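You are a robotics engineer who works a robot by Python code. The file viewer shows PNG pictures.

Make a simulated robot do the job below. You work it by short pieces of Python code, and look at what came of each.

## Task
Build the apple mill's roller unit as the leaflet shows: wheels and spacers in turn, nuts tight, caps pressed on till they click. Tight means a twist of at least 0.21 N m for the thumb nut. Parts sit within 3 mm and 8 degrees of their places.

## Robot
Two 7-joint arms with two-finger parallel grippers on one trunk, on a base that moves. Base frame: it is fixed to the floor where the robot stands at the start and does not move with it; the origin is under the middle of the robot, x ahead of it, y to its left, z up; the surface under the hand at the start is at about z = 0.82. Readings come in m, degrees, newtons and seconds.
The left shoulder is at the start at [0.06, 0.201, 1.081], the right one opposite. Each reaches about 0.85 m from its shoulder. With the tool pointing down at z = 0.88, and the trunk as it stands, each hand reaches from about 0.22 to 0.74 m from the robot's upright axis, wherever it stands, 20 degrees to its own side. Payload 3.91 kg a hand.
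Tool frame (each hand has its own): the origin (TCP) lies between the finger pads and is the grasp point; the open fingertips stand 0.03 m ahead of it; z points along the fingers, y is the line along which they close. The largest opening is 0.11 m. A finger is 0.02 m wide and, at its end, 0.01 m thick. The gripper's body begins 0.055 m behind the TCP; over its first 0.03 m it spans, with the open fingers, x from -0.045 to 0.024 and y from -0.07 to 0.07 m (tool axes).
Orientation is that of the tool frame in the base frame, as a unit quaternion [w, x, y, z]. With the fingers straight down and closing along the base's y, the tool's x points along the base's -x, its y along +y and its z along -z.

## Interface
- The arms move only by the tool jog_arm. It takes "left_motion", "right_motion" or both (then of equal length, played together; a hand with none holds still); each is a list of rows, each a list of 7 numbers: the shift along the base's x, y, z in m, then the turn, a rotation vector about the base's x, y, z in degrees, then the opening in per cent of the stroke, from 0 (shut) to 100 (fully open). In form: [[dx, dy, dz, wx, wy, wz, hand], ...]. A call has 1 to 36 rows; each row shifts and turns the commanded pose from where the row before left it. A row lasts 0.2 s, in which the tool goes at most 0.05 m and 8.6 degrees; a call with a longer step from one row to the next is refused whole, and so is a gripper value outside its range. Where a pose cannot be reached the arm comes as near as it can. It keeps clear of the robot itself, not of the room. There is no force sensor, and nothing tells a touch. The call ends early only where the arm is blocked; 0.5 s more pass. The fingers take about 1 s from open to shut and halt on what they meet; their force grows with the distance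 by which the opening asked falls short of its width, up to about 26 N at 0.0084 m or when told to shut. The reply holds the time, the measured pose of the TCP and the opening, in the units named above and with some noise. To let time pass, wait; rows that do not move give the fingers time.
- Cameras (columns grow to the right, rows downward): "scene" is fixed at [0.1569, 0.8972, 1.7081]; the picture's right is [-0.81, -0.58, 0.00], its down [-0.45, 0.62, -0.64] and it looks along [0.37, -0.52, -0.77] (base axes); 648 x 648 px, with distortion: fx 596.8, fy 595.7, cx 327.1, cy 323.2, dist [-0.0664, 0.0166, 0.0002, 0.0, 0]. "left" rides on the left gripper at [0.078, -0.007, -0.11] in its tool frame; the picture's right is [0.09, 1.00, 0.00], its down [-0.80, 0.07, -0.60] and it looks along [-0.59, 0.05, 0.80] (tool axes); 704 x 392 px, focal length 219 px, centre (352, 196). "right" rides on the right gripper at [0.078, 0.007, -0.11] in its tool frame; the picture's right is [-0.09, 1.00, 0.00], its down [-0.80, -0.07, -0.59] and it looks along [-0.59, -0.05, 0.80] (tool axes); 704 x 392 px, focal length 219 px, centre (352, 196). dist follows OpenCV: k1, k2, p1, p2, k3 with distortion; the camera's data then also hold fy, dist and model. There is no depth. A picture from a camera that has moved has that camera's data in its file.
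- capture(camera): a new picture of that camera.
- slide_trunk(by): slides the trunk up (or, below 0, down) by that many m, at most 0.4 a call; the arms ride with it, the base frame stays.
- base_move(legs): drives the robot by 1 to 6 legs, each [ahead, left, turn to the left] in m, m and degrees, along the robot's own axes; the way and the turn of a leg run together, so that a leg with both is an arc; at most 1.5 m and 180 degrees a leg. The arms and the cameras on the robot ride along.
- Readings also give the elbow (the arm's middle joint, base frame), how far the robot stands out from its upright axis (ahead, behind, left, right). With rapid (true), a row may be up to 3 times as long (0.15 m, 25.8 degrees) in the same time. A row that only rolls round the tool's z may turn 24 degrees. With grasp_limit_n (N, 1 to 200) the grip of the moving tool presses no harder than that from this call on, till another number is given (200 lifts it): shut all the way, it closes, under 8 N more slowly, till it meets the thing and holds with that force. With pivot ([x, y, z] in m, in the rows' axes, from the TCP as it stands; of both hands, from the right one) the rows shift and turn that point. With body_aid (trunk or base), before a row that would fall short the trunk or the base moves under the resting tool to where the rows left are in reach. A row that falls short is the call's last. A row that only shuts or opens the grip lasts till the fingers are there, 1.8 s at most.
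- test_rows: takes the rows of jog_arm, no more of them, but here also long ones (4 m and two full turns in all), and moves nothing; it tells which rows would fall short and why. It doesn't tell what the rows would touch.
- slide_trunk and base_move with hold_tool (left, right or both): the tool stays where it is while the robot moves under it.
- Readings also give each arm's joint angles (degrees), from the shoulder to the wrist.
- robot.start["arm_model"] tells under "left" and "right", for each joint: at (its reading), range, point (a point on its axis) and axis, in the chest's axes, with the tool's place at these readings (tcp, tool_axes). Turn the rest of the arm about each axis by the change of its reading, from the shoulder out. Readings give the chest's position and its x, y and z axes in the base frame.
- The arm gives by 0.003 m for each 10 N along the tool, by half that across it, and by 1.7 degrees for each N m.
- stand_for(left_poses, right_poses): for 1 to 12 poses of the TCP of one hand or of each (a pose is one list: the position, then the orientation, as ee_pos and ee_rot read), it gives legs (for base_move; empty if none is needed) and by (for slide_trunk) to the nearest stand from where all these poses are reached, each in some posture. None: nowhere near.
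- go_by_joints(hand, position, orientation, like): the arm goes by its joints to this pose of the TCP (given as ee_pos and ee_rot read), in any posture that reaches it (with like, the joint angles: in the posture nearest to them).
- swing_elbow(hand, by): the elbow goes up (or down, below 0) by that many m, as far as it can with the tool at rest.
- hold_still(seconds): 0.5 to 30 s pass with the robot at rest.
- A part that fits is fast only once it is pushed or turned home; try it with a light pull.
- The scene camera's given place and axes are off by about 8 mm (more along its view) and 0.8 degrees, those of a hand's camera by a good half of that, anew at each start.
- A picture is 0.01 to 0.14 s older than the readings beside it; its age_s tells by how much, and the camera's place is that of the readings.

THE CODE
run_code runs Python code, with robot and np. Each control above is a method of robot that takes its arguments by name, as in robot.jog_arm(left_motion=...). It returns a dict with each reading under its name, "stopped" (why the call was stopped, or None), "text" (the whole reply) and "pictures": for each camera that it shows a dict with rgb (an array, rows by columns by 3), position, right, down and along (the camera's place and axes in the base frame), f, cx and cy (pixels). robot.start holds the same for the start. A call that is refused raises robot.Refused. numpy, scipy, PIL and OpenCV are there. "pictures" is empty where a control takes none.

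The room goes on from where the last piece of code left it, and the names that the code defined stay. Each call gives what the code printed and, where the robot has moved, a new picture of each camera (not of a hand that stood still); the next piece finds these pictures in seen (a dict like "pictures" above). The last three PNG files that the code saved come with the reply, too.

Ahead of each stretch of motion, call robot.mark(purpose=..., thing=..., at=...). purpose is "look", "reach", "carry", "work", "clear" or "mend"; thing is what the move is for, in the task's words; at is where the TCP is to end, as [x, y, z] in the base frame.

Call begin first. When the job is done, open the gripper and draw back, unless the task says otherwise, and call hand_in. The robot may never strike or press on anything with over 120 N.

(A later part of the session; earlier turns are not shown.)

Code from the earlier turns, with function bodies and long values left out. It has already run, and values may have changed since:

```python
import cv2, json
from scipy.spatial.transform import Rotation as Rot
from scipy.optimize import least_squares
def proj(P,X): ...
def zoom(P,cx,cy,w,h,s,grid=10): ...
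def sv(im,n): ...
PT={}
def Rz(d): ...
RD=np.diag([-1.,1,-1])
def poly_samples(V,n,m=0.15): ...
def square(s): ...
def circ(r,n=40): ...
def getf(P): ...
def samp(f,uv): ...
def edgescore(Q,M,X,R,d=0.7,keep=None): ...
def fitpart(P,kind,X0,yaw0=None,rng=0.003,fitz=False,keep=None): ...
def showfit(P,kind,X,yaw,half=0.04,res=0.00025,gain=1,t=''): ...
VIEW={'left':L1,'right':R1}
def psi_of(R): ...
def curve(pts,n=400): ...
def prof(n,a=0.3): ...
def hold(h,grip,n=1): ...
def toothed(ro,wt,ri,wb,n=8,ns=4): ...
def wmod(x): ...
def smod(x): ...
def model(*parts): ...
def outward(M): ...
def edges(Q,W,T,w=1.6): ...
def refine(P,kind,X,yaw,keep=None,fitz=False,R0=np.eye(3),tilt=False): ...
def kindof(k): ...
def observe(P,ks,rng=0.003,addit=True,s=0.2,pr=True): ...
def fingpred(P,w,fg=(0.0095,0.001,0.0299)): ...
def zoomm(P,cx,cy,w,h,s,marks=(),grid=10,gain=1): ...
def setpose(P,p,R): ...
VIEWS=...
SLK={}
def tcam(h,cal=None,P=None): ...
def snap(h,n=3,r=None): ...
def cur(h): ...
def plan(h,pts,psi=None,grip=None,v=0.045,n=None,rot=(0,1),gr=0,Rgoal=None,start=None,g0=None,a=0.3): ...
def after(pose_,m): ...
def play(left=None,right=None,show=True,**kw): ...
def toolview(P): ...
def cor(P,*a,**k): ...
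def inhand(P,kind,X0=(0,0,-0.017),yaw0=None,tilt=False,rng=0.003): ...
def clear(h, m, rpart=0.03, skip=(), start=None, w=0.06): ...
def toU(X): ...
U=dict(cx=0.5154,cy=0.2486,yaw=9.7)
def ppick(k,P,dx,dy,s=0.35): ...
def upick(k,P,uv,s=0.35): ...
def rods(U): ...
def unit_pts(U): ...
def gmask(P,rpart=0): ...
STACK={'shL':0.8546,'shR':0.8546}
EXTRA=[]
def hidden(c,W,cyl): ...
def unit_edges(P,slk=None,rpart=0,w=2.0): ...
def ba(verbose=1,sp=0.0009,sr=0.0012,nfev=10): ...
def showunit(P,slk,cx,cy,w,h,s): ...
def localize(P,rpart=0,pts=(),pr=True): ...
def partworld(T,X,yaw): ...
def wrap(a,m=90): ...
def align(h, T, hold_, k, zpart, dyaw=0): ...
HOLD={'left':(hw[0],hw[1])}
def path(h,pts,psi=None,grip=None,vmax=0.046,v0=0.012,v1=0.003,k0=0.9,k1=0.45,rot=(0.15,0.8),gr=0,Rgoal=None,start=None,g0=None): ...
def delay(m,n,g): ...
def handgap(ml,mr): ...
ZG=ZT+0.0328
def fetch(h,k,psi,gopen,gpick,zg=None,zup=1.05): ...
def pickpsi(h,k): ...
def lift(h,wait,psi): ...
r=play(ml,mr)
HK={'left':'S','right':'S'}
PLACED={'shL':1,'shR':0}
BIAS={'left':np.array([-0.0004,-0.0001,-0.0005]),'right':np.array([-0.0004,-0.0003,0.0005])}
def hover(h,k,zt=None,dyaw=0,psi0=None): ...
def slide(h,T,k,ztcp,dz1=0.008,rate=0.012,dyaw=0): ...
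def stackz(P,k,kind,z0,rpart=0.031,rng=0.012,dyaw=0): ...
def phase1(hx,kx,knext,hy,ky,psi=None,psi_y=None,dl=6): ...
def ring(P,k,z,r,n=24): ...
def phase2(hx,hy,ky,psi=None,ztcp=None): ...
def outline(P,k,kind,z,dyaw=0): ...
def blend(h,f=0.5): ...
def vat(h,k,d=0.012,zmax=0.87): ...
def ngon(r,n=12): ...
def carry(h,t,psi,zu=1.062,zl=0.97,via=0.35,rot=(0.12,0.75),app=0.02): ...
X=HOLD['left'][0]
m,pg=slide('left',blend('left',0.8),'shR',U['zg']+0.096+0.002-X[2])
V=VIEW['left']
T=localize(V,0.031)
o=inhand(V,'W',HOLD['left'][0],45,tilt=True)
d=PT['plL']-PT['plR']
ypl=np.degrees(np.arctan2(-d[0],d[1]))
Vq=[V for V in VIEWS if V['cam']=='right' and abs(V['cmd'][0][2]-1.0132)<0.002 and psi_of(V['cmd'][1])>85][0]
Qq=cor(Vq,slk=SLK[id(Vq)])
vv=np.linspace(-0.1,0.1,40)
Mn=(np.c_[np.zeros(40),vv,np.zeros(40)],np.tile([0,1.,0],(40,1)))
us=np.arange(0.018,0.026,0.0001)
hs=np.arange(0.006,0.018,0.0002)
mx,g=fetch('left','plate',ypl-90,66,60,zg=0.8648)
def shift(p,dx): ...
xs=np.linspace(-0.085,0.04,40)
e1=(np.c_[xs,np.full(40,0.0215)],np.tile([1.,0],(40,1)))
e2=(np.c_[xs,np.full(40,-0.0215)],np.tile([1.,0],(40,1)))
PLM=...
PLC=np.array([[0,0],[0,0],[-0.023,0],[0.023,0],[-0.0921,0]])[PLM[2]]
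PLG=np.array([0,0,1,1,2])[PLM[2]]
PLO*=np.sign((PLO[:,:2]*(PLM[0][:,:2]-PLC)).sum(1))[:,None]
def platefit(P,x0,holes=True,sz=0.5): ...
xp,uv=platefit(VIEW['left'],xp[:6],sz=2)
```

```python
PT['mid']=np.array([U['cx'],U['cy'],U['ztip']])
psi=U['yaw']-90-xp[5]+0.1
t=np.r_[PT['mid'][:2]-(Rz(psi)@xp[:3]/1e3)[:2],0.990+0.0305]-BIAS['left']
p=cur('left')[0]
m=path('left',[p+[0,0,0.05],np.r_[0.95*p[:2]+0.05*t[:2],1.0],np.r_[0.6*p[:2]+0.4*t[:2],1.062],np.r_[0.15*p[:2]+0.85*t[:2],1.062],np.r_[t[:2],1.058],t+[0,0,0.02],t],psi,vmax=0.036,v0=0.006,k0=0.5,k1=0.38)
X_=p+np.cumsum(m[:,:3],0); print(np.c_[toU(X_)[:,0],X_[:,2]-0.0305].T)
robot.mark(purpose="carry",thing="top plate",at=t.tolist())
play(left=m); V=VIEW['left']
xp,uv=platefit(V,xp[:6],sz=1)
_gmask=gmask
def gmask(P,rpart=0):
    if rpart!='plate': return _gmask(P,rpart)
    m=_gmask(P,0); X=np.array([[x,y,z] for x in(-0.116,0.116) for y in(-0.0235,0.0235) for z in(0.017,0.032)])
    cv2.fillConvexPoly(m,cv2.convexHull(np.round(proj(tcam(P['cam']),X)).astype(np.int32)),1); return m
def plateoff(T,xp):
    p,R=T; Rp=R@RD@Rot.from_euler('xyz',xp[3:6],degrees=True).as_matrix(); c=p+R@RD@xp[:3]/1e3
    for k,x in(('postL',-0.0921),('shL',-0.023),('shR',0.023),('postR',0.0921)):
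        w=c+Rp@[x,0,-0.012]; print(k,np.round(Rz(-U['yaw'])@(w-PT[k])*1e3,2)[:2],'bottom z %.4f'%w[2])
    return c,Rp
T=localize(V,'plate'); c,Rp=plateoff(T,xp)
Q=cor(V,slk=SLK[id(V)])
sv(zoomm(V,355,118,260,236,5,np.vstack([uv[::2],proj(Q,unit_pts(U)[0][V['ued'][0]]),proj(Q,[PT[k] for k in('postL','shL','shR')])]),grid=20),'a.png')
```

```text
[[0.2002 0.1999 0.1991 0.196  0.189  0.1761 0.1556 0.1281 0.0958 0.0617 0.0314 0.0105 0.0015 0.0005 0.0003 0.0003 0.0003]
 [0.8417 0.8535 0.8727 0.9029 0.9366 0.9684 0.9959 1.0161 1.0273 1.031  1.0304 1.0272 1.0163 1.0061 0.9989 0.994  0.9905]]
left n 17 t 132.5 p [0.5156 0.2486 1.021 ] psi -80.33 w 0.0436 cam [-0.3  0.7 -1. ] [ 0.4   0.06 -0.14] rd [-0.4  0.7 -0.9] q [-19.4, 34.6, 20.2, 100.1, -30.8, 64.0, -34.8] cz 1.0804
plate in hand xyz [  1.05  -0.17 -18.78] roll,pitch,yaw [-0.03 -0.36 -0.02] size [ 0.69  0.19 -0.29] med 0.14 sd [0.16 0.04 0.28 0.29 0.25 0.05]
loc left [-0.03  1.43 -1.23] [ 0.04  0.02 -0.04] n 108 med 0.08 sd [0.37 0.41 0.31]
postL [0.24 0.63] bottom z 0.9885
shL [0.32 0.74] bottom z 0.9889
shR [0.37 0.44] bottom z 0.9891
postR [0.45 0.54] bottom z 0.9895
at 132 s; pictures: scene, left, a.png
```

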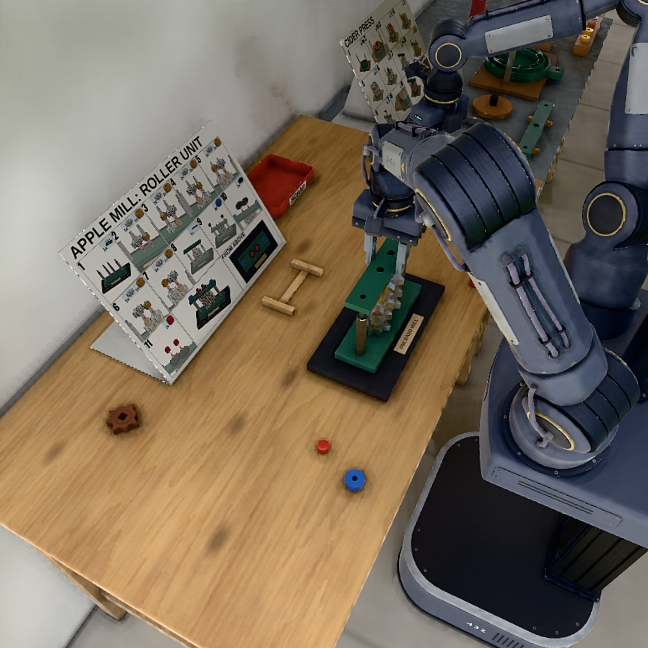

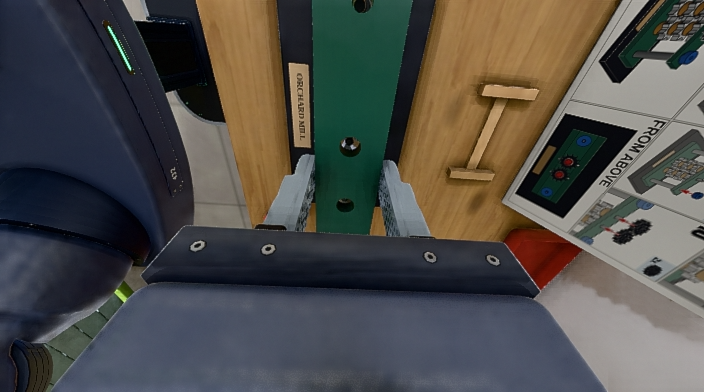

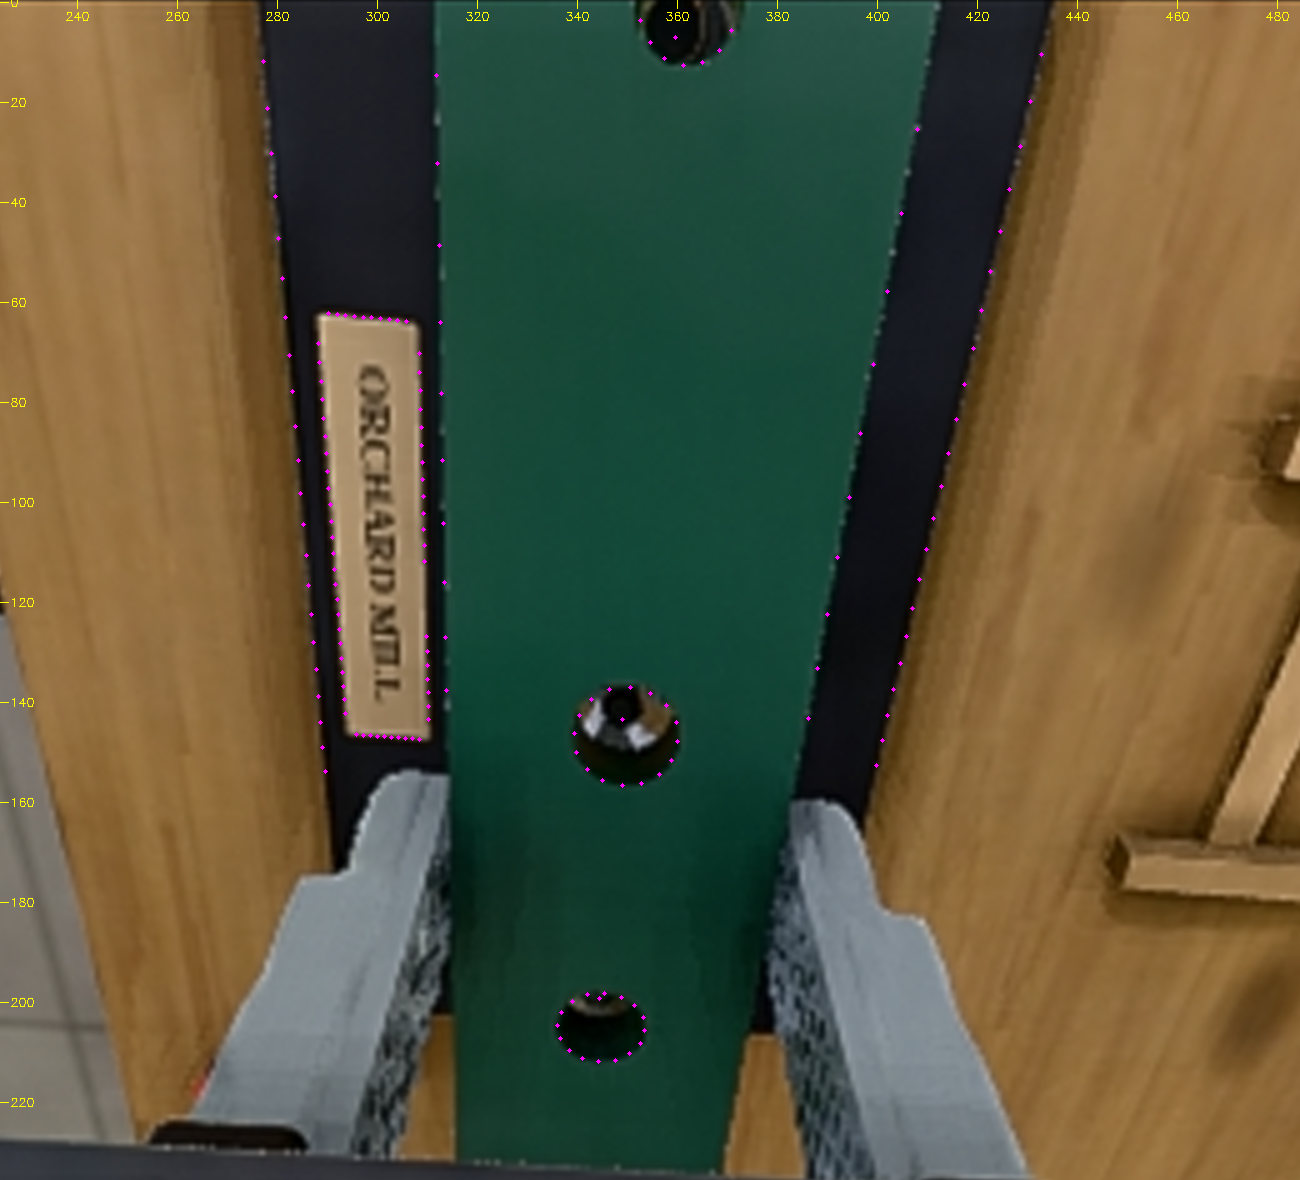

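```python
V['rgb0']=V['rgb']; Vg=dict(V); Vg['rgb']=(255*(V['f32']/255)**0.5).astype(np.uint8)
mk=proj(Q,[PT[k] for k in('postL','shL','shR')])
sv(np.hstack([zoomm(Vg,361,14,30,28,16,np.vstack([mk,ring(V,'postL',U['zpost'],0.003)])),zoomm(Vg,349,146,30,28,16,np.vstack([mk,ring(V,'shL',U['ztip'],0.0015,12)])),zoomm(Vg,345,204,30,28,16,mk)]),'a.png')
sv(zoomm(V,345,204,100,30,12,proj(Q,unit_pts(U)[0])),'b.png')
```

```text
at 132 s; pictures: a.png, b.png
```

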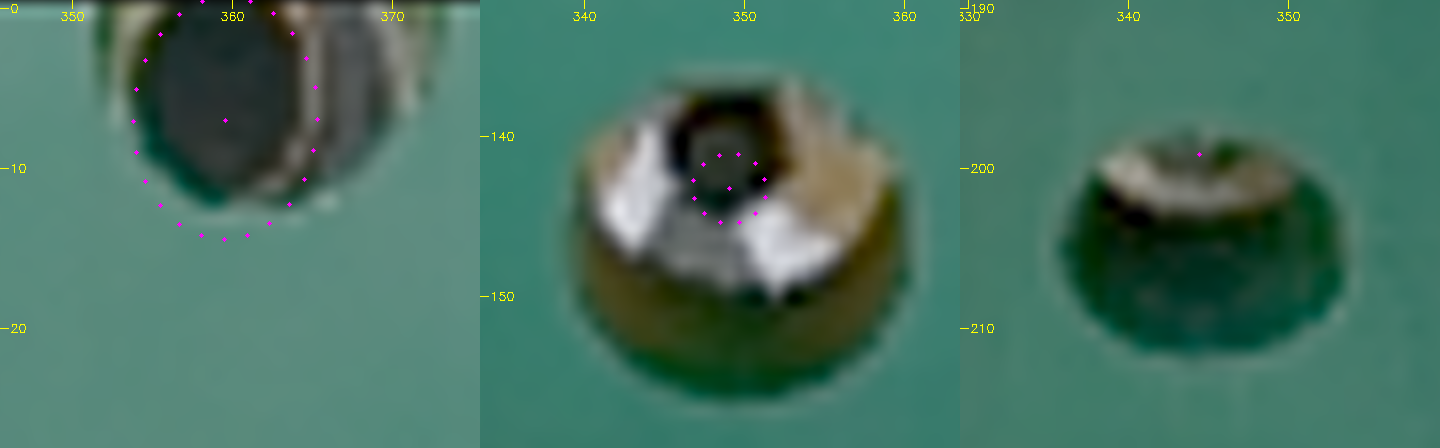

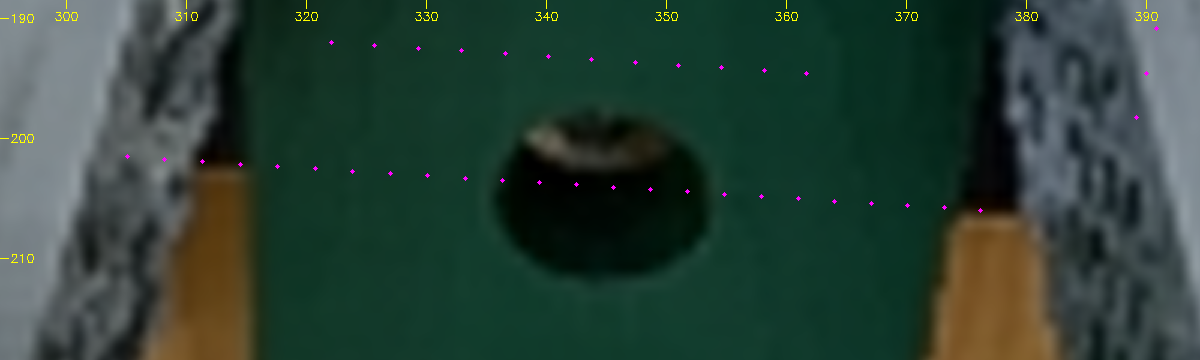

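```python
T=localize(V,'plate',pts=[(PT['shL'],np.array([348.9,141.5]),0.25),(PT['postL'],np.array([359.3,4.7]),0.5),(PT['shR'],np.array([344.3,198.2]),0.5)])
c,Rp=plateoff(T,xp)
def platetarget(T,xp,zb):
    c,Rp=plateoff(T,xp); Rw=Rz(U['yaw']-90); dR=Rw@Rp.T
    dR=Rot.from_rotvec(Rot.from_matrix(dR).as_rotvec()*[0.6,0.6,1]).as_matrix()
    cg=np.r_[PT['mid'][:2],zb+0.012]; p,R=cur('left'); pn=cg-dR@(c-T[0])
    return p+pn-T[0],dR@R
pg,Rg=platetarget(T,xp,0.9795); print(pg-cur('left')[0])
robot.mark(purpose="carry",thing="top plate",at=pg.tolist())
p=cur('left')[0]
play(left=plan('left',[np.r_[pg[:2],p[2]-0.003],pg],Rgoal=Rg,n=4)); V=VIEW['left']
xp,uv=platefit(V,xp[:6],sz=1); T=localize(V,'plate'); c,Rp=plateoff(T,xp); Q=cor(V,slk=SLK[id(V)])
def showholes(V):
    Q=cor(V,slk=SLK[id(V)]); Vg=dict(V); Vg['rgb']=(255*(V['f32']/255)**0.5).astype(np.uint8); mk=proj(Q,[PT[k] for k in('postL','shL','shR')]); print(mk)
    sv(np.hstack([zoomm(Vg,361,14,30,28,16,np.vstack([mk,ring(V,'postL',U['zpost'],0.003)])),zoomm(Vg,349,mk[1][1],30,28,16,np.vstack([mk,ring(V,'shL',U['ztip'],0.0015,12)])),zoomm(Vg,345,mk[2][1],30,28,16,mk)]),'a.png')
showholes(V)
```

```text
loc left [ 0.36  0.29 -1.22] [ 0.38  0.13 -0.08] n 108 med 0.08 sd [0.16 0.19 0.26]
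postL [ 0.47 -0.36] bottom z 0.9891
shL [ 0.5  -0.26] bottom z 0.9890
shR [ 0.53 -0.56] bottom z 0.9890
postR [ 0.56 -0.46] bottom z 0.9889
postL [ 0.47 -0.36] bottom z 0.9891
shL [ 0.5  -0.26] bottom z 0.9890
shR [ 0.53 -0.56] bottom z 0.9890
postR [ 0.56 -0.46] bottom z 0.9889
[-0.0006  0.0003 -0.0095]
left n 4 t 133.8 p [0.515  0.249  1.0115] psi -80.35 w 0.0436 cam [-1.2 -0.4 -0.7] [ 0.36  0.06 -0.11] rd [ 0.5  0.1 -1.7] q [-19.3, 35.2, 19.7, 101.1, -31.4, 62.4, -34.2] cz 1.0804
plate in hand xyz [  0.75  -0.19 -18.4 ] roll,pitch,yaw [-0.02 -0.42 -0.01] size [0.64 0.26 0.01] med 0.1 sd [0.16 0.04 0.29 0.28 0.24 0.04]
loc left [-0.57  1.46 -1.21] [ 0.05  0.04 -0.02] n 98 med 0.08 sd [0.38 0.4  0.33]
postL [-0.85  1.47] bottom z 0.9793
shL [-0.75  1.57] bottom z 0.9797
shR [-0.69  1.27] bottom z 0.9800
postR [-0.6   1.38] bottom z 0.9805
[[362.3592   6.5624]
 [350.7296 150.2683]
 [345.6    207.4454]]
at 134 s; pictures: scene, left, a.png
```

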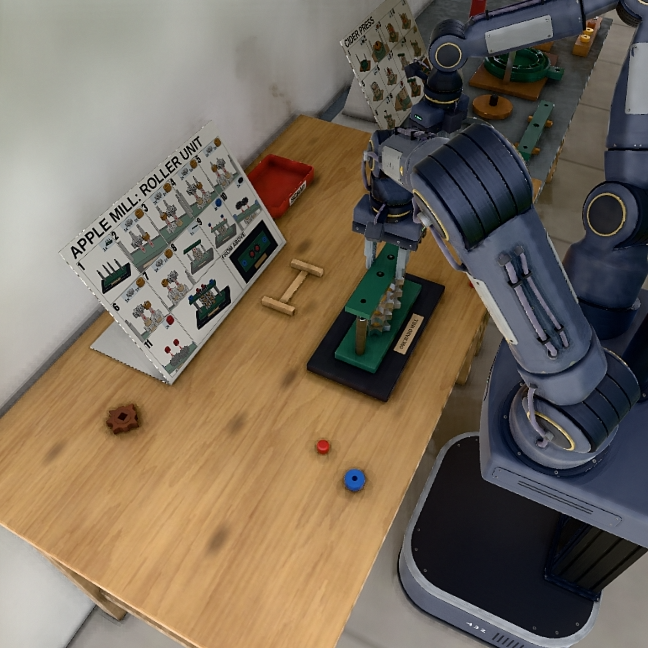

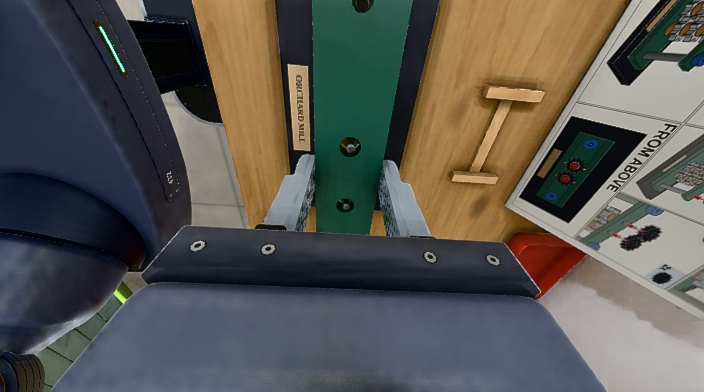

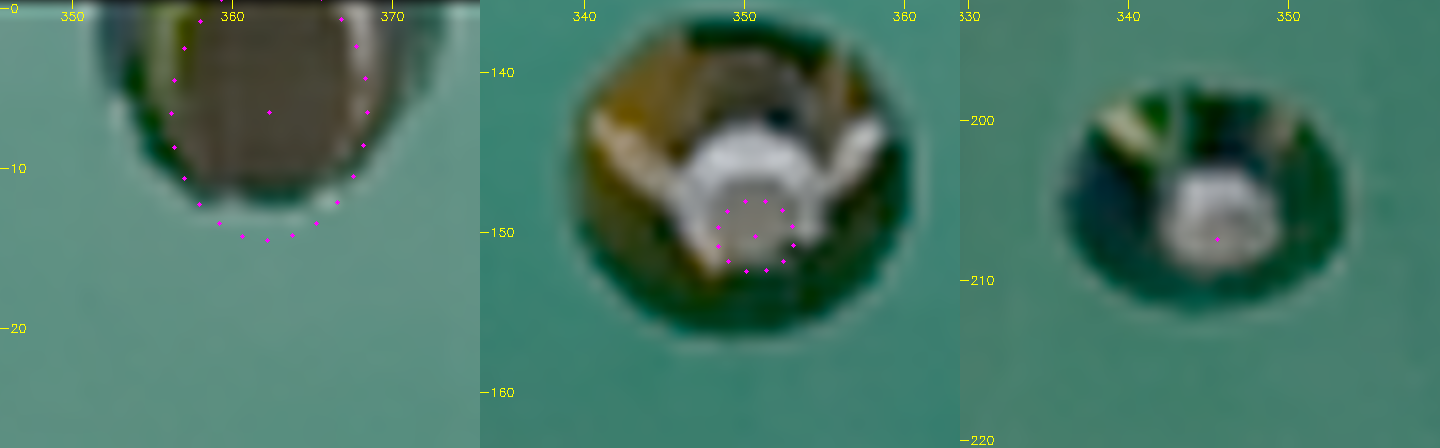

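```python
T=localize(V,'plate',pts=[(PT['shL'],np.array([350.4,149.0]),0.2),(PT['postL'],np.array([362.0,4.5]),0.6),(PT['shR'],np.array([345.6,206.9]),0.25)])
xp[:3]=[0.85,-0.19,-18.55]
pg,Rg=platetarget(T,xp,0.9545); p=cur('left')[0]; pg[:2]=p[:2]+0.8*(pg[:2]-p[:2]); print(pg-p)
m1=plan('left',[np.r_[pg[:2],p[2]-0.0008]],Rgoal=Rg,n=1)
m2=path('left',[pg],start=after(cur('left'),m1),vmax=0.0045,v0=0.002,k0=0.4,v1=0.002)
robot.mark(purpose="carry",thing="top plate",at=pg.tolist())
play(left=np.vstack([m1,m2])); V=VIEW['left']
xp2,uv=platefit(V,xp[:6],sz=2); T=localize(V,'plate'); c,Rp=plateoff(T,xp2); showholes(V)
Sx=snap('scene',3); sv(zoom(Sx,380,300,110,130,8),'b.png')
```

```text
loc left [-0.23  0.65 -1.33] [ 0.3   0.15 -0.07] n 97 med 0.07 sd [0.13 0.17 0.25]
postL [-0.61  0.65] bottom z 0.9794
shL [-0.57  0.75] bottom z 0.9796
shR [-0.55  0.45] bottom z 0.9797
postR [-0.51  0.56] bottom z 0.9798
[ 0.0005 -0.0004 -0.0251]
left n 8 t 135.8 p [0.5155 0.2485 0.9864] psi -80.38 w 0.0436 cam [-1.1  0.6 -1.2] [ 0.28  0.23 -0.09] rd [ 0.5 -0.2 -0.9] q [-19.1, 37.7, 18.5, 102.4, -33.1, 58.7, -33.1] cz 1.0804
plate in hand xyz [  0.96  -0.21 -18.82] roll,pitch,yaw [ 0.07 -0.88 -0.12] size [ 0.74  0.32 -0.1 ] med 0.16 sd [0.15 0.05 0.31 0.31 0.3  0.06]
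loc left [ 0.07  0.95 -0.23] [ 0.06  0.02 -0.02] n 89 med 0.08 sd [0.32 0.37 0.29]
postL [0.39 0.07] bottom z 0.9541
shL [0.31 0.18] bottom z 0.9550
shR [ 0.25 -0.12] bottom z 0.9556
postR [ 0.17 -0.01] bottom z 0.9566
[[363.0652  -4.2804]
 [349.3273 167.2111]
 [343.7639 229.4094]]
at 136 s; pictures: scene, left, a.png, b.png
```

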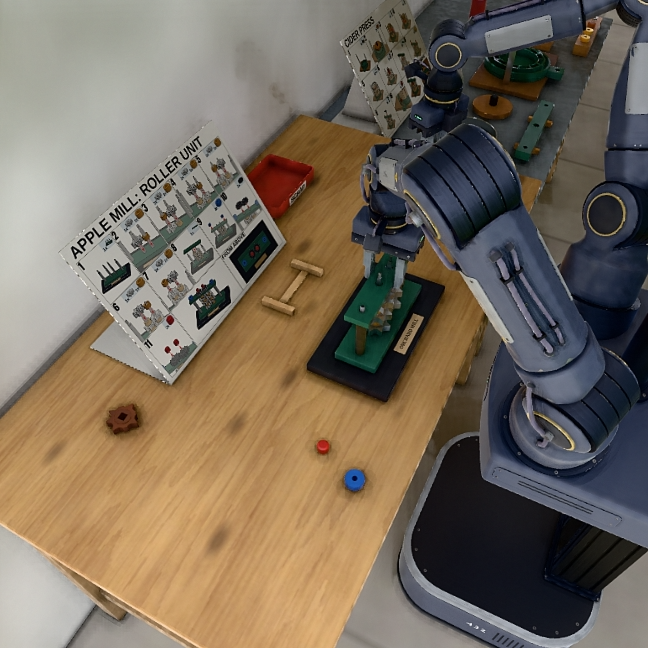

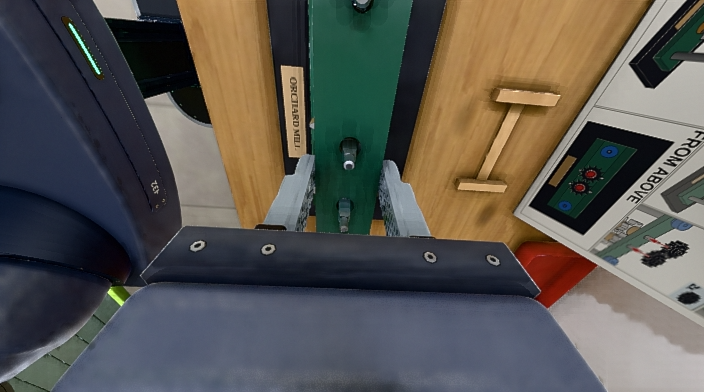

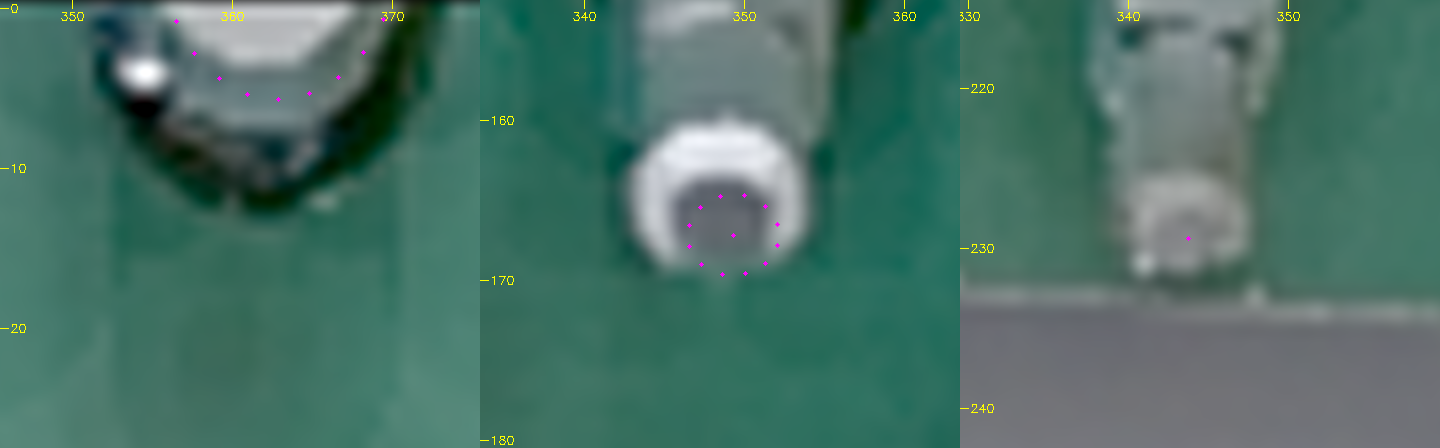

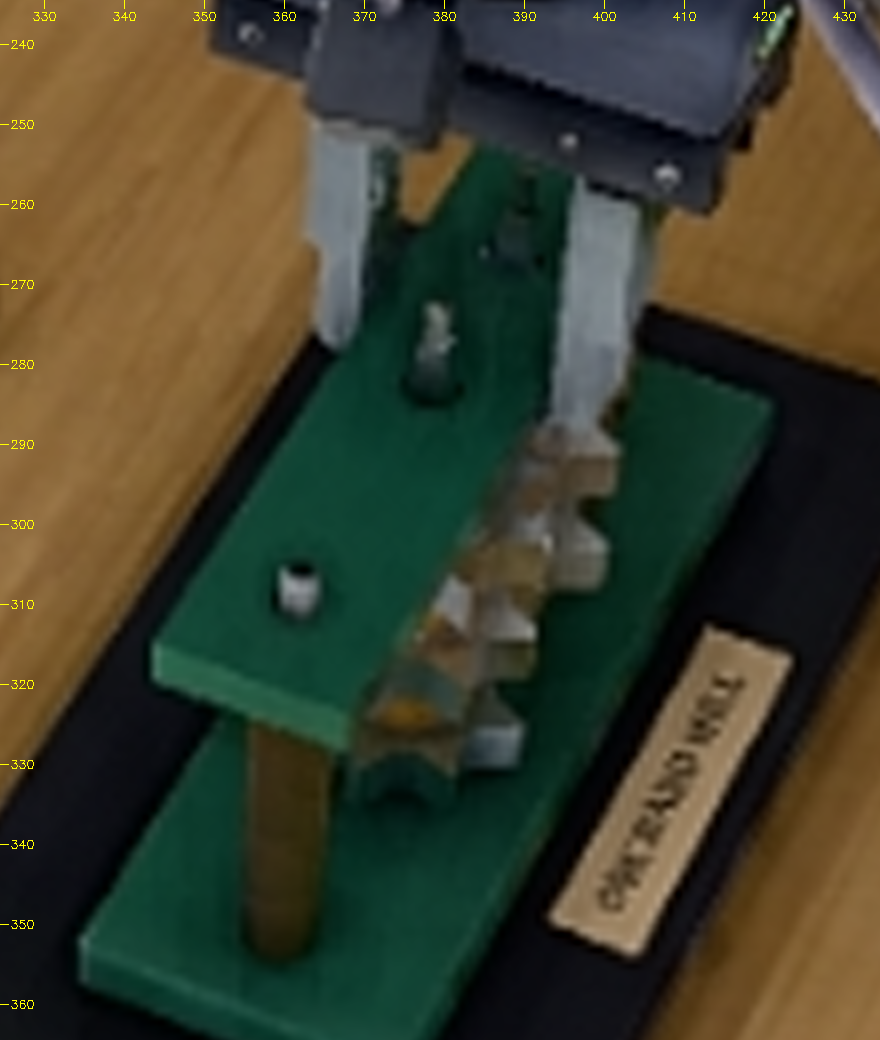

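```python
mx,g=fetch('left','nutL',15.5,56,48,zg=ZG+0.0008)
X=HOLD['right'][0]; psi=212
t=np.r_[PT['postR'][:2]-(Rz(psi)@X)[:2],0.987+0.0342]-BIAS['right']; p=cur('right')[0]
my=path('right',[np.r_[0.4*p[:2]+0.6*t[:2],1.055],np.r_[t[:2],1.055],t+[0,0,0.015],t],psi,k1=0.38,rot=(0.0,0.8)); my=delay(my,6,0)
print(clear('left',mx,0,w=0.062),clear('right',my,0.016,w=0.031),handgap(mx,my),robot.test_rows(left_motion=mx.tolist(),right_motion=my.tolist())['text'])
robot.mark(purpose="reach",thing="thumb nut",at=g.tolist())
r=play(left=mx,right=my); HK['left']='nut'; print(r['right_elbow'],r['left_elbow'],[l for l in r['text'].split('\n') if 'allow' in l])
o=inhand(VIEW['left'],'nut',(0,0,0.8379-cur('left')[0][2]),0); HOLD['left']=(o[0],o[1])
o=inhand(VIEW['right'],'nut',HOLD['right'][0],0)
```

```text
Traceback (most recent call last):
  File "code63", line 6, in <module>
    print(clear('left',mx,0,w=0.062),clear('right',my,0.016,w=0.031),handgap(mx,my),robot.test_rows(left_motion=mx.tolist(),right_motion=my.tolist())['text'])
                                                                                    ~~~~~~~~~~~~~~~^^^^^^^^^^^^^^^^^^^^^^^^^^^^^^^^^^^^^^^^^^^^^^^^^^
Refused: give rows for one hand, or as many for the one as for the other
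at 136 s; pictures: none, as the robot has not moved
```

```python
def pad(m,n): return np.vstack([m,np.tile(np.r_[np.zeros(6),m[-1,6]],(n-len(m),1))]) if len(m)<n else m
def test(left=None,right=None):
    M={h:m for h,m in(('left',left),('right',right)) if m is not None}; n=max(len(m) for m in M.values())
    return robot.test_rows(**{h+'_motion':pad(m,n).tolist() for h,m in M.items()})['text']
tx=test(mx,my)
print(clear('left',mx,0,w=0.062),clear('right',my,0.016,w=0.031),handgap(mx,my),tx)
assert 'every row' in tx and handgap(mx,my).min()>0.19
robot.mark(purpose="reach",thing="thumb nut",at=g.tolist())
r=play(left=mx,right=my); HK['left']='nut'; print(r['right_elbow'],r['left_elbow'],[l for l in r['text'].split('\n') if 'allow' in l])
o=inhand(VIEW['left'],'nut',(0,0,0.8379-cur('left')[0][2]),0); HOLD['left']=(o[0],o[1])
o=inhand(VIEW['right'],'nut',HOLD['right'][0],0)
```

```text
[ 24.  24.  24.  32.  42.  49.  52.  68.  88. 103. 114. 124. 135. 142. 142. 143. 144. 147. 149. 149. 149.] [163. 163. 163. 163. 163. 163. 153. 127. 105.  86.  68.  51.  40.  35.  29.  22.  16.  12.   9.] [0.3  0.3  0.3  0.34 0.38 0.42 0.43 0.42 0.42 0.41 0.41 0.4  0.4  0.39 0.4  0.4  0.41 0.41 0.41 0.41 0.41] every row is in reach
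left n 21 t 141.5 p [0.3722 0.5384 0.8544] psi 15.50 w 0.0526 cam [ 0.8 -0.5  1. ] [ 0.19 -0.17 -0.24] rd [ 2.8 -0.2  1.4] q [13.5, 26.3, -13.3, 129.8, -38.1, 20.0, 16.1] cz 1.0805
right n 21 t 141.5 p [0.531  0.158  1.0202] psi -148.00 w 0.0314 cam [ 1.1 -0.1  2.7] [ 0.24  0.24 -0.17] rd [-1.  -1.8  1.8] q [11.7, 33.5, 48.8, 106.7, -43.8, 70.1, -144.9] cz 1.0805
[0.4172, -0.1174, 1.331] [0.2668, 0.5432, 1.3549] ["left joints allow a turn about the tool's z of: [210.0, -250.0]", "right joints allow a turn about the tool's z of: [360.0, -40.0]"]
in hand [ -0.61  -0.53 -16.5 ] -0.14 {'med': 0.164, 'n': 72, 'size': array([ 0.03, -0.07]), 'tilt': array([-0.,  0.])} | free z [ -0.71  -0.54 -16.34] -0.16 {'med': 0.168, 'n': 72, 'size': array([ 0.01, -0.05]), 'tilt': array([-0.,  0.])}
in hand [  0.2   -0.07 -17.1 ] -1.03 {'med': 0.111, 'n': 71, 'size': array([ 0.04, -0.04]), 'tilt': array([-0.,  0.])} | free z [  0.06  -0.06 -16.88] -0.99 {'med': 0.112, 'n': 71, 'size': array([ 0.01, -0.03]), 'tilt': array([-0.,  0.])}
at 141 s; pictures: scene, right, left
```

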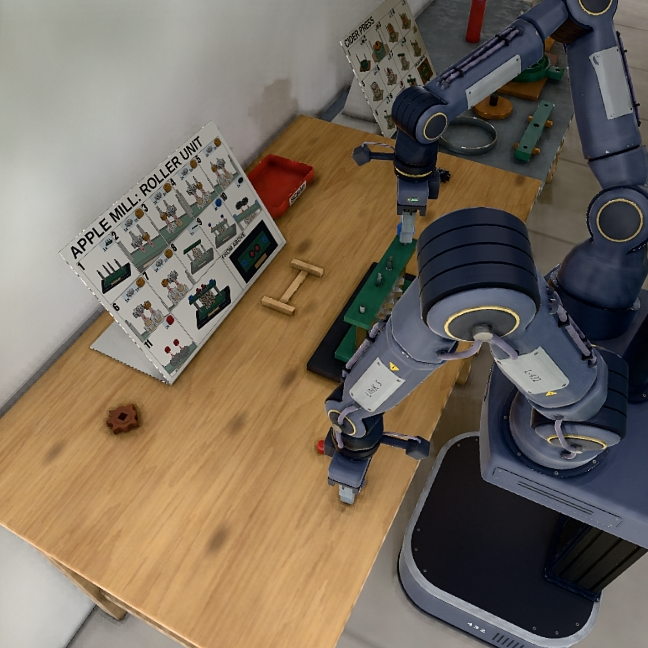

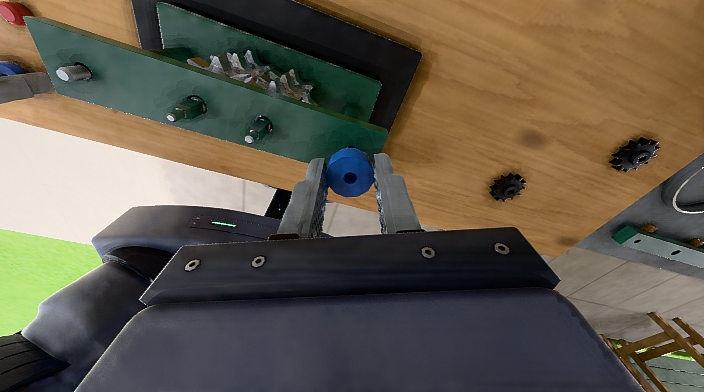

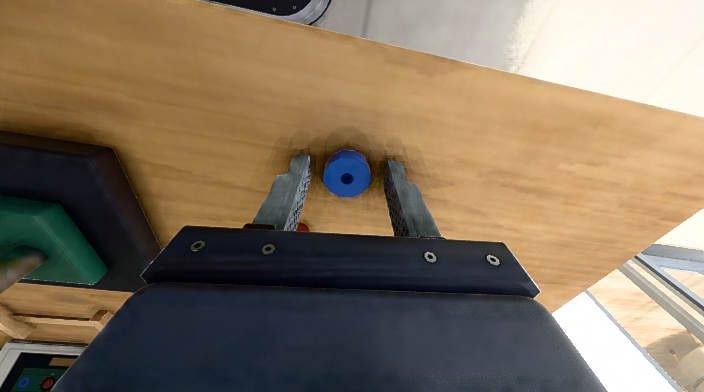

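```python
U.update(zp=0.9655,pu=0.0221,pvl=0.115,pdu=0.,pdv=0.)
_unit_pts=unit_pts
def unit_pts(U):
    W,T,N,G=_unit_pts(U); P=[];T2=[];N2=[]
    a=np.linspace(0.04,0.96,40); b_=np.linspace(0.12,0.88,14)
    for sg in(-1,1):
        P.append(np.c_[np.full(40,sg*U['pu']),U['pvl']*(2*a-1),np.full(40,U['zp'])]);T2.append(np.tile([0,1.,0],(40,1)));N2.append(np.tile([sg,0,0],(40,1)))
        P.append(np.c_[U['pu']*(2*b_-1),np.full(14,sg*U['pvl']),np.full(14,U['zp'])]);T2.append(np.tile([1.,0,0],(14,1)));N2.append(np.tile([0,sg,0],(14,1)))
    R=Rz(U['yaw']); P=(np.vstack(P)+[U['pdu'],U['pdv'],0])@R.T+[U['cx'],U['cy'],0]
    return np.vstack([W,P]),np.vstack([T,np.vstack(T2)@R.T]),np.vstack([N,np.vstack(N2)@R.T]),np.r_[G,np.full(len(P),4)]
def unit_edges(P,slk=None,rpart=0,w=2.0):
    Q=cor(P,slk=slk); W,T,N,G=unit_pts(U); c=Q['position']; uv=proj(Q,W); H,Wd=P['rgb'].shape[:2]
    ok=(uv[:,0]>5)&(uv[:,0]<Wd-5)&(uv[:,1]>5)&(uv[:,1]<H-5)&((W-c)@Q['along']>0.02)&(G!=3)
    m=gmask(P,rpart); ii=np.clip(np.round(uv).astype(int),0,[Wd-1,H-1]); ok&=m[ii[:,1],ii[:,0]]==0
    ok&=(G==0)|(((c-W)*N).sum(1)<0)
    rd=rods(U); cyl=[(rd[k][:2],0.011,0.8546,U['zsho']) for k in('postL','postR')]+[(rd[k][:2],0.0055,U['zsho'],U['zpost']) for k in('postL','postR')]+[(rd[k][:2],0.007,0.95,U['ztip']) for k in('shL','shR')]
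    cyl+=[(rd[k][:2],0.032,0.8546,0.952) for k in('shL','shR')]+EXTRA
    ok&=~hidden(c,W,cyl)
    for z,hu,hv,gm in((U['zg'],U['gu'],U['gv'],2),(U['zp'],U['pu'],U['pvl'],4),(U['zp']-0.012,U['pu'],U['pvl'],4)):
        t=(z-W[:,2])/(c[2]-W[:,2]); Y=toU(W+(c-W)*t[:,None]); ok&=~((G<gm)&(np.abs(Y[:,0])<hu+0.002)&(np.abs(Y[:,1])<hv+0.002))
    i=np.where(ok)[0]
    if len(i)==0: return i,np.zeros((0,2)),np.zeros((0,2)),np.zeros(0)
    e,n,wt=edges(Q,W[i],T[i],w); return i,e,n,wt*np.array([1,0.7,0.5,0.6,0.6])[G[i]]
V=VIEW['right']; T=localize(V,0.017); HOLD['right']=(np.array([0.00015,-0.00005,-0.017]),0); a_=align('right',T,HOLD['right'],'postR',U['zpost'])
def tipview(V,ks,s=14,w=30,name='b.png'):
    Q=cor(V,slk=SLK[id(V)]); Vg=dict(V); Vg['rgb']=(255*(V['f32']/255)**0.6).astype(np.uint8); mk=proj(Q,[PT[k] for k in ks]); print(dict(zip(ks,mk.round(1).tolist())))
    sv(np.hstack([zoomm(Vg,*m_,w,w,s,np.vstack([m_,ring(V,k,PT[k][2],0.003 if 'post' in k else 0.0015,12)]),grid=5) for k,m_ in zip(ks,mk)]),name)
sv(showunit(V,SLK[id(V)],225,105,440,210,3.4),'a.png'); tipview(V,['postL','shL','shR'])
```

```text
loc right [-2.53 -1.23  0.03] [ 0.51 -0.36  0.05] n 92 med 0.1 sd [0.46 0.53 0.42]
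part off [-2.23 -0.61 24.39] yaw off 22.51
{'postL': [54.2, 70.1], 'shL': [166.8, 114.2], 'shR': [246.4, 137.1]}
at 141 s; pictures: a.png, b.png
```

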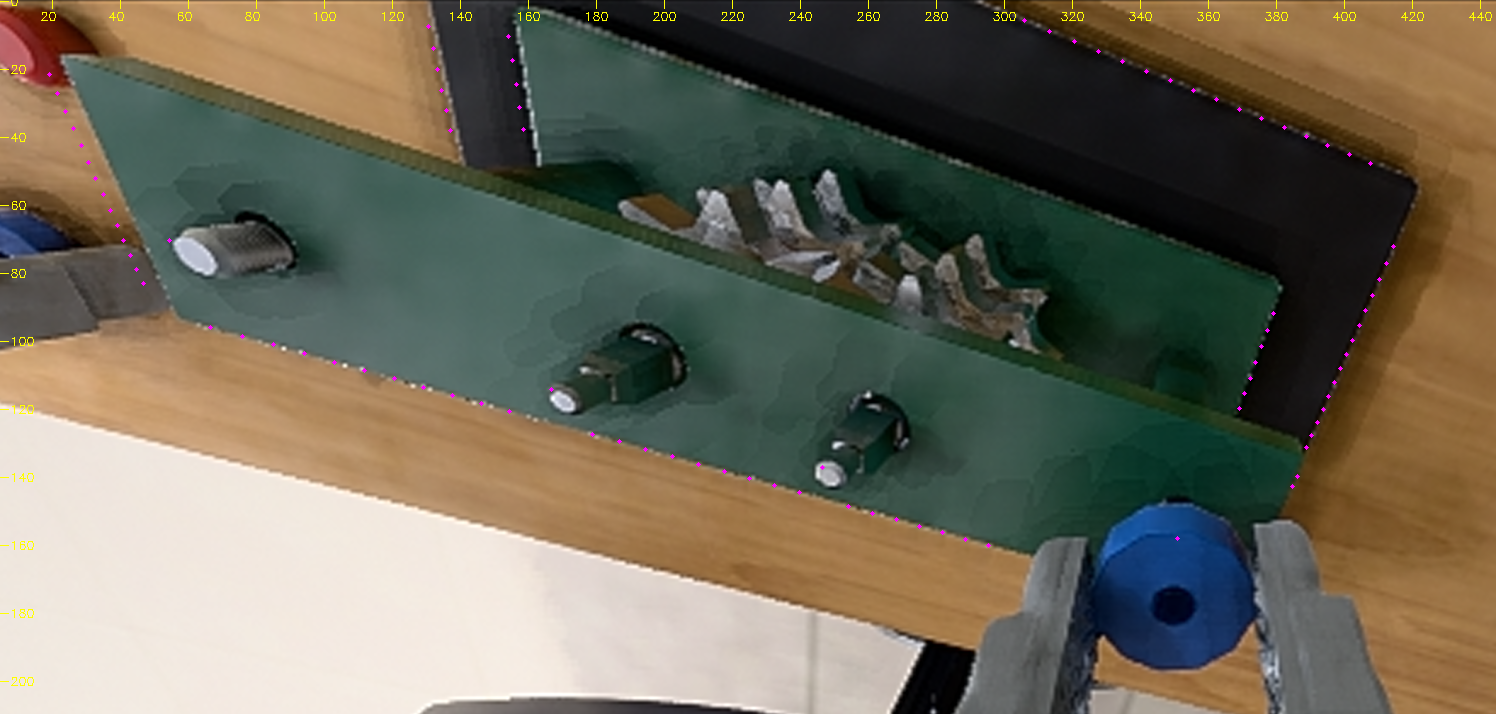

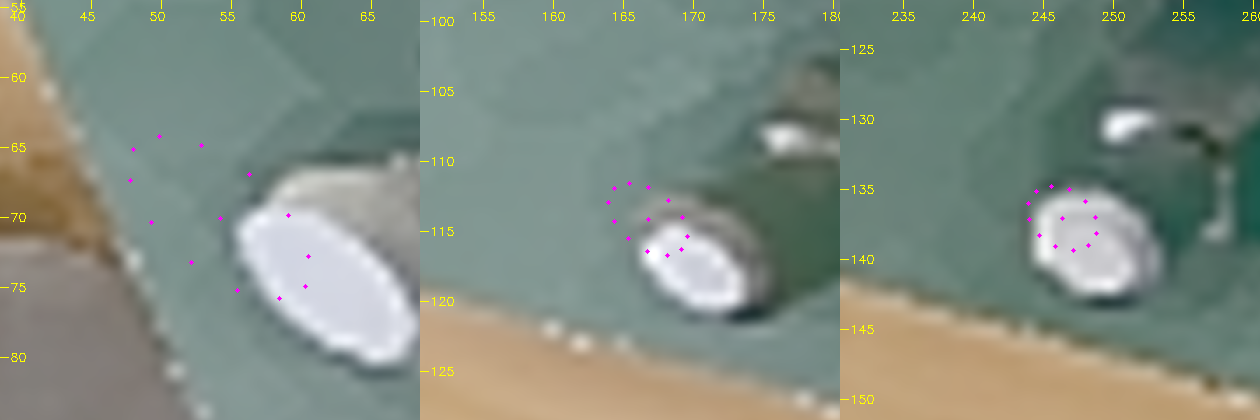

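```python
def localize(P,rpart=0,pts=(),pr=True,ws=(3.0,1.6),sp=0.0012):
    sl=np.zeros(6); W=unit_pts(U)[0]
    for w in ((None,) if len(pts)>=2 else ())+tuple(ws):
        i,e,n,wt=unit_edges(P,sl,rpart,w) if w else (np.zeros(0,int),np.zeros((0,2)),np.zeros((0,2)),np.zeros(0))
        def f(s):
            Q=cor(P,slk=s); r=[((proj(Q,W[i])-e)*n).sum(1)*wt/0.5 if len(i) else [],s/np.array([sp]*3+[.0025]*3)]
            r+=[(proj(Q,X)[0]-uv)/sg for X,uv,sg in pts]; return np.concatenate(r)
        s=least_squares(f,sl,loss='soft_l1',x_scale=1e-3); sl=s.x
    P['ued']=(i,e,n,wt); SLK[id(P)]=sl; sd=np.sqrt(np.diag(np.linalg.inv(s.jac.T@s.jac))); Q=cor(P,slk=sl)
    if pr: print('loc',P['cam'],np.round(sl[:3]*1e3,2),np.round(np.degrees(sl[3:]),2),'n',len(i),'med',round(np.median(np.abs(s.fun[:len(i)]))*0.5,2) if len(i) else None,'sd',np.round(sd[:3]*1e3,2),'pts',[np.round(proj(Q,X)[0]-uv,1) for X,uv,sg in pts])
    return Q['tool']
pts=[(PT['postL'],np.array([62.2,74.8]),0.4),(PT['shL'],np.array([170.2,117.8]),0.25),(PT['shR'],np.array([248.2,139.2]),0.25)]
T=localize(V,0.017,pts,ws=()); a_=align('right',T,HOLD['right'],'postR',U['zpost'])
T=localize(V,0.017,pts); a_=align('right',T,HOLD['right'],'postR',U['zpost'])
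i,e,n,wt=V['ued']; Q=cor(V,slk=SLK[id(V)]); W,_,N,G=unit_pts(U); d=((proj(Q,W[i])-e)*n).sum(1)
for g in set(G[i]):
    for nn in {tuple(np.round(x,1)) for x in N[i][G[i]==g]}:
        s=(G[i]==g)&(np.abs(N[i]-nn).max(1)<0.1); print(g,nn,s.sum(),np.round(np.median(d[s]),2))
sv(showunit(V,SLK[id(V)],225,105,440,210,3.4),'a.png')
```

```text
loc right [ 0.43 -0.64  3.54] [ 0.2   0.02 -0.07] n 0 med None sd [0.62 0.29 1.12] pts [array([-0.9,  0.2]), array([ 0.8, -0.3]), array([-0.1,  0.2])]
part off [ 0.61 -0.11 27.9 ] yaw off 22.39
loc right [-0.1  -0.55  2.47] [ 0.45  0.42 -0.03] n 94 med 0.15 sd [0.38 0.18 0.23] pts [array([-0.9, -1.1]), array([ 0.7, -1.1]), array([ 0.1, -0.3])]
part off [-0.04  0.05 26.83] yaw off 22.42
1 (np.float64(-0.2), np.float64(1.0), np.float64(0.0)) 7 -0.14
1 (np.float64(1.0), np.float64(0.2), np.float64(0.0)) 16 -0.06
1 (np.float64(0.2), np.float64(-1.0), np.float64(0.0)) 15 0.21
2 (np.float64(-0.2), np.float64(1.0), np.float64(0.0)) 5 0.04
2 (np.float64(0.2), np.float64(-1.0), np.float64(0.0)) 7 -0.33
4 (np.float64(-0.2), np.float64(1.0), np.float64(0.0)) 14 0.11
4 (np.float64(0.2), np.float64(-1.0), np.float64(0.0)) 3 0.04
4 (np.float64(-1.0), np.float64(-0.2), np.float64(0.0)) 27 0.49
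at 141 s; pictures: a.png
```

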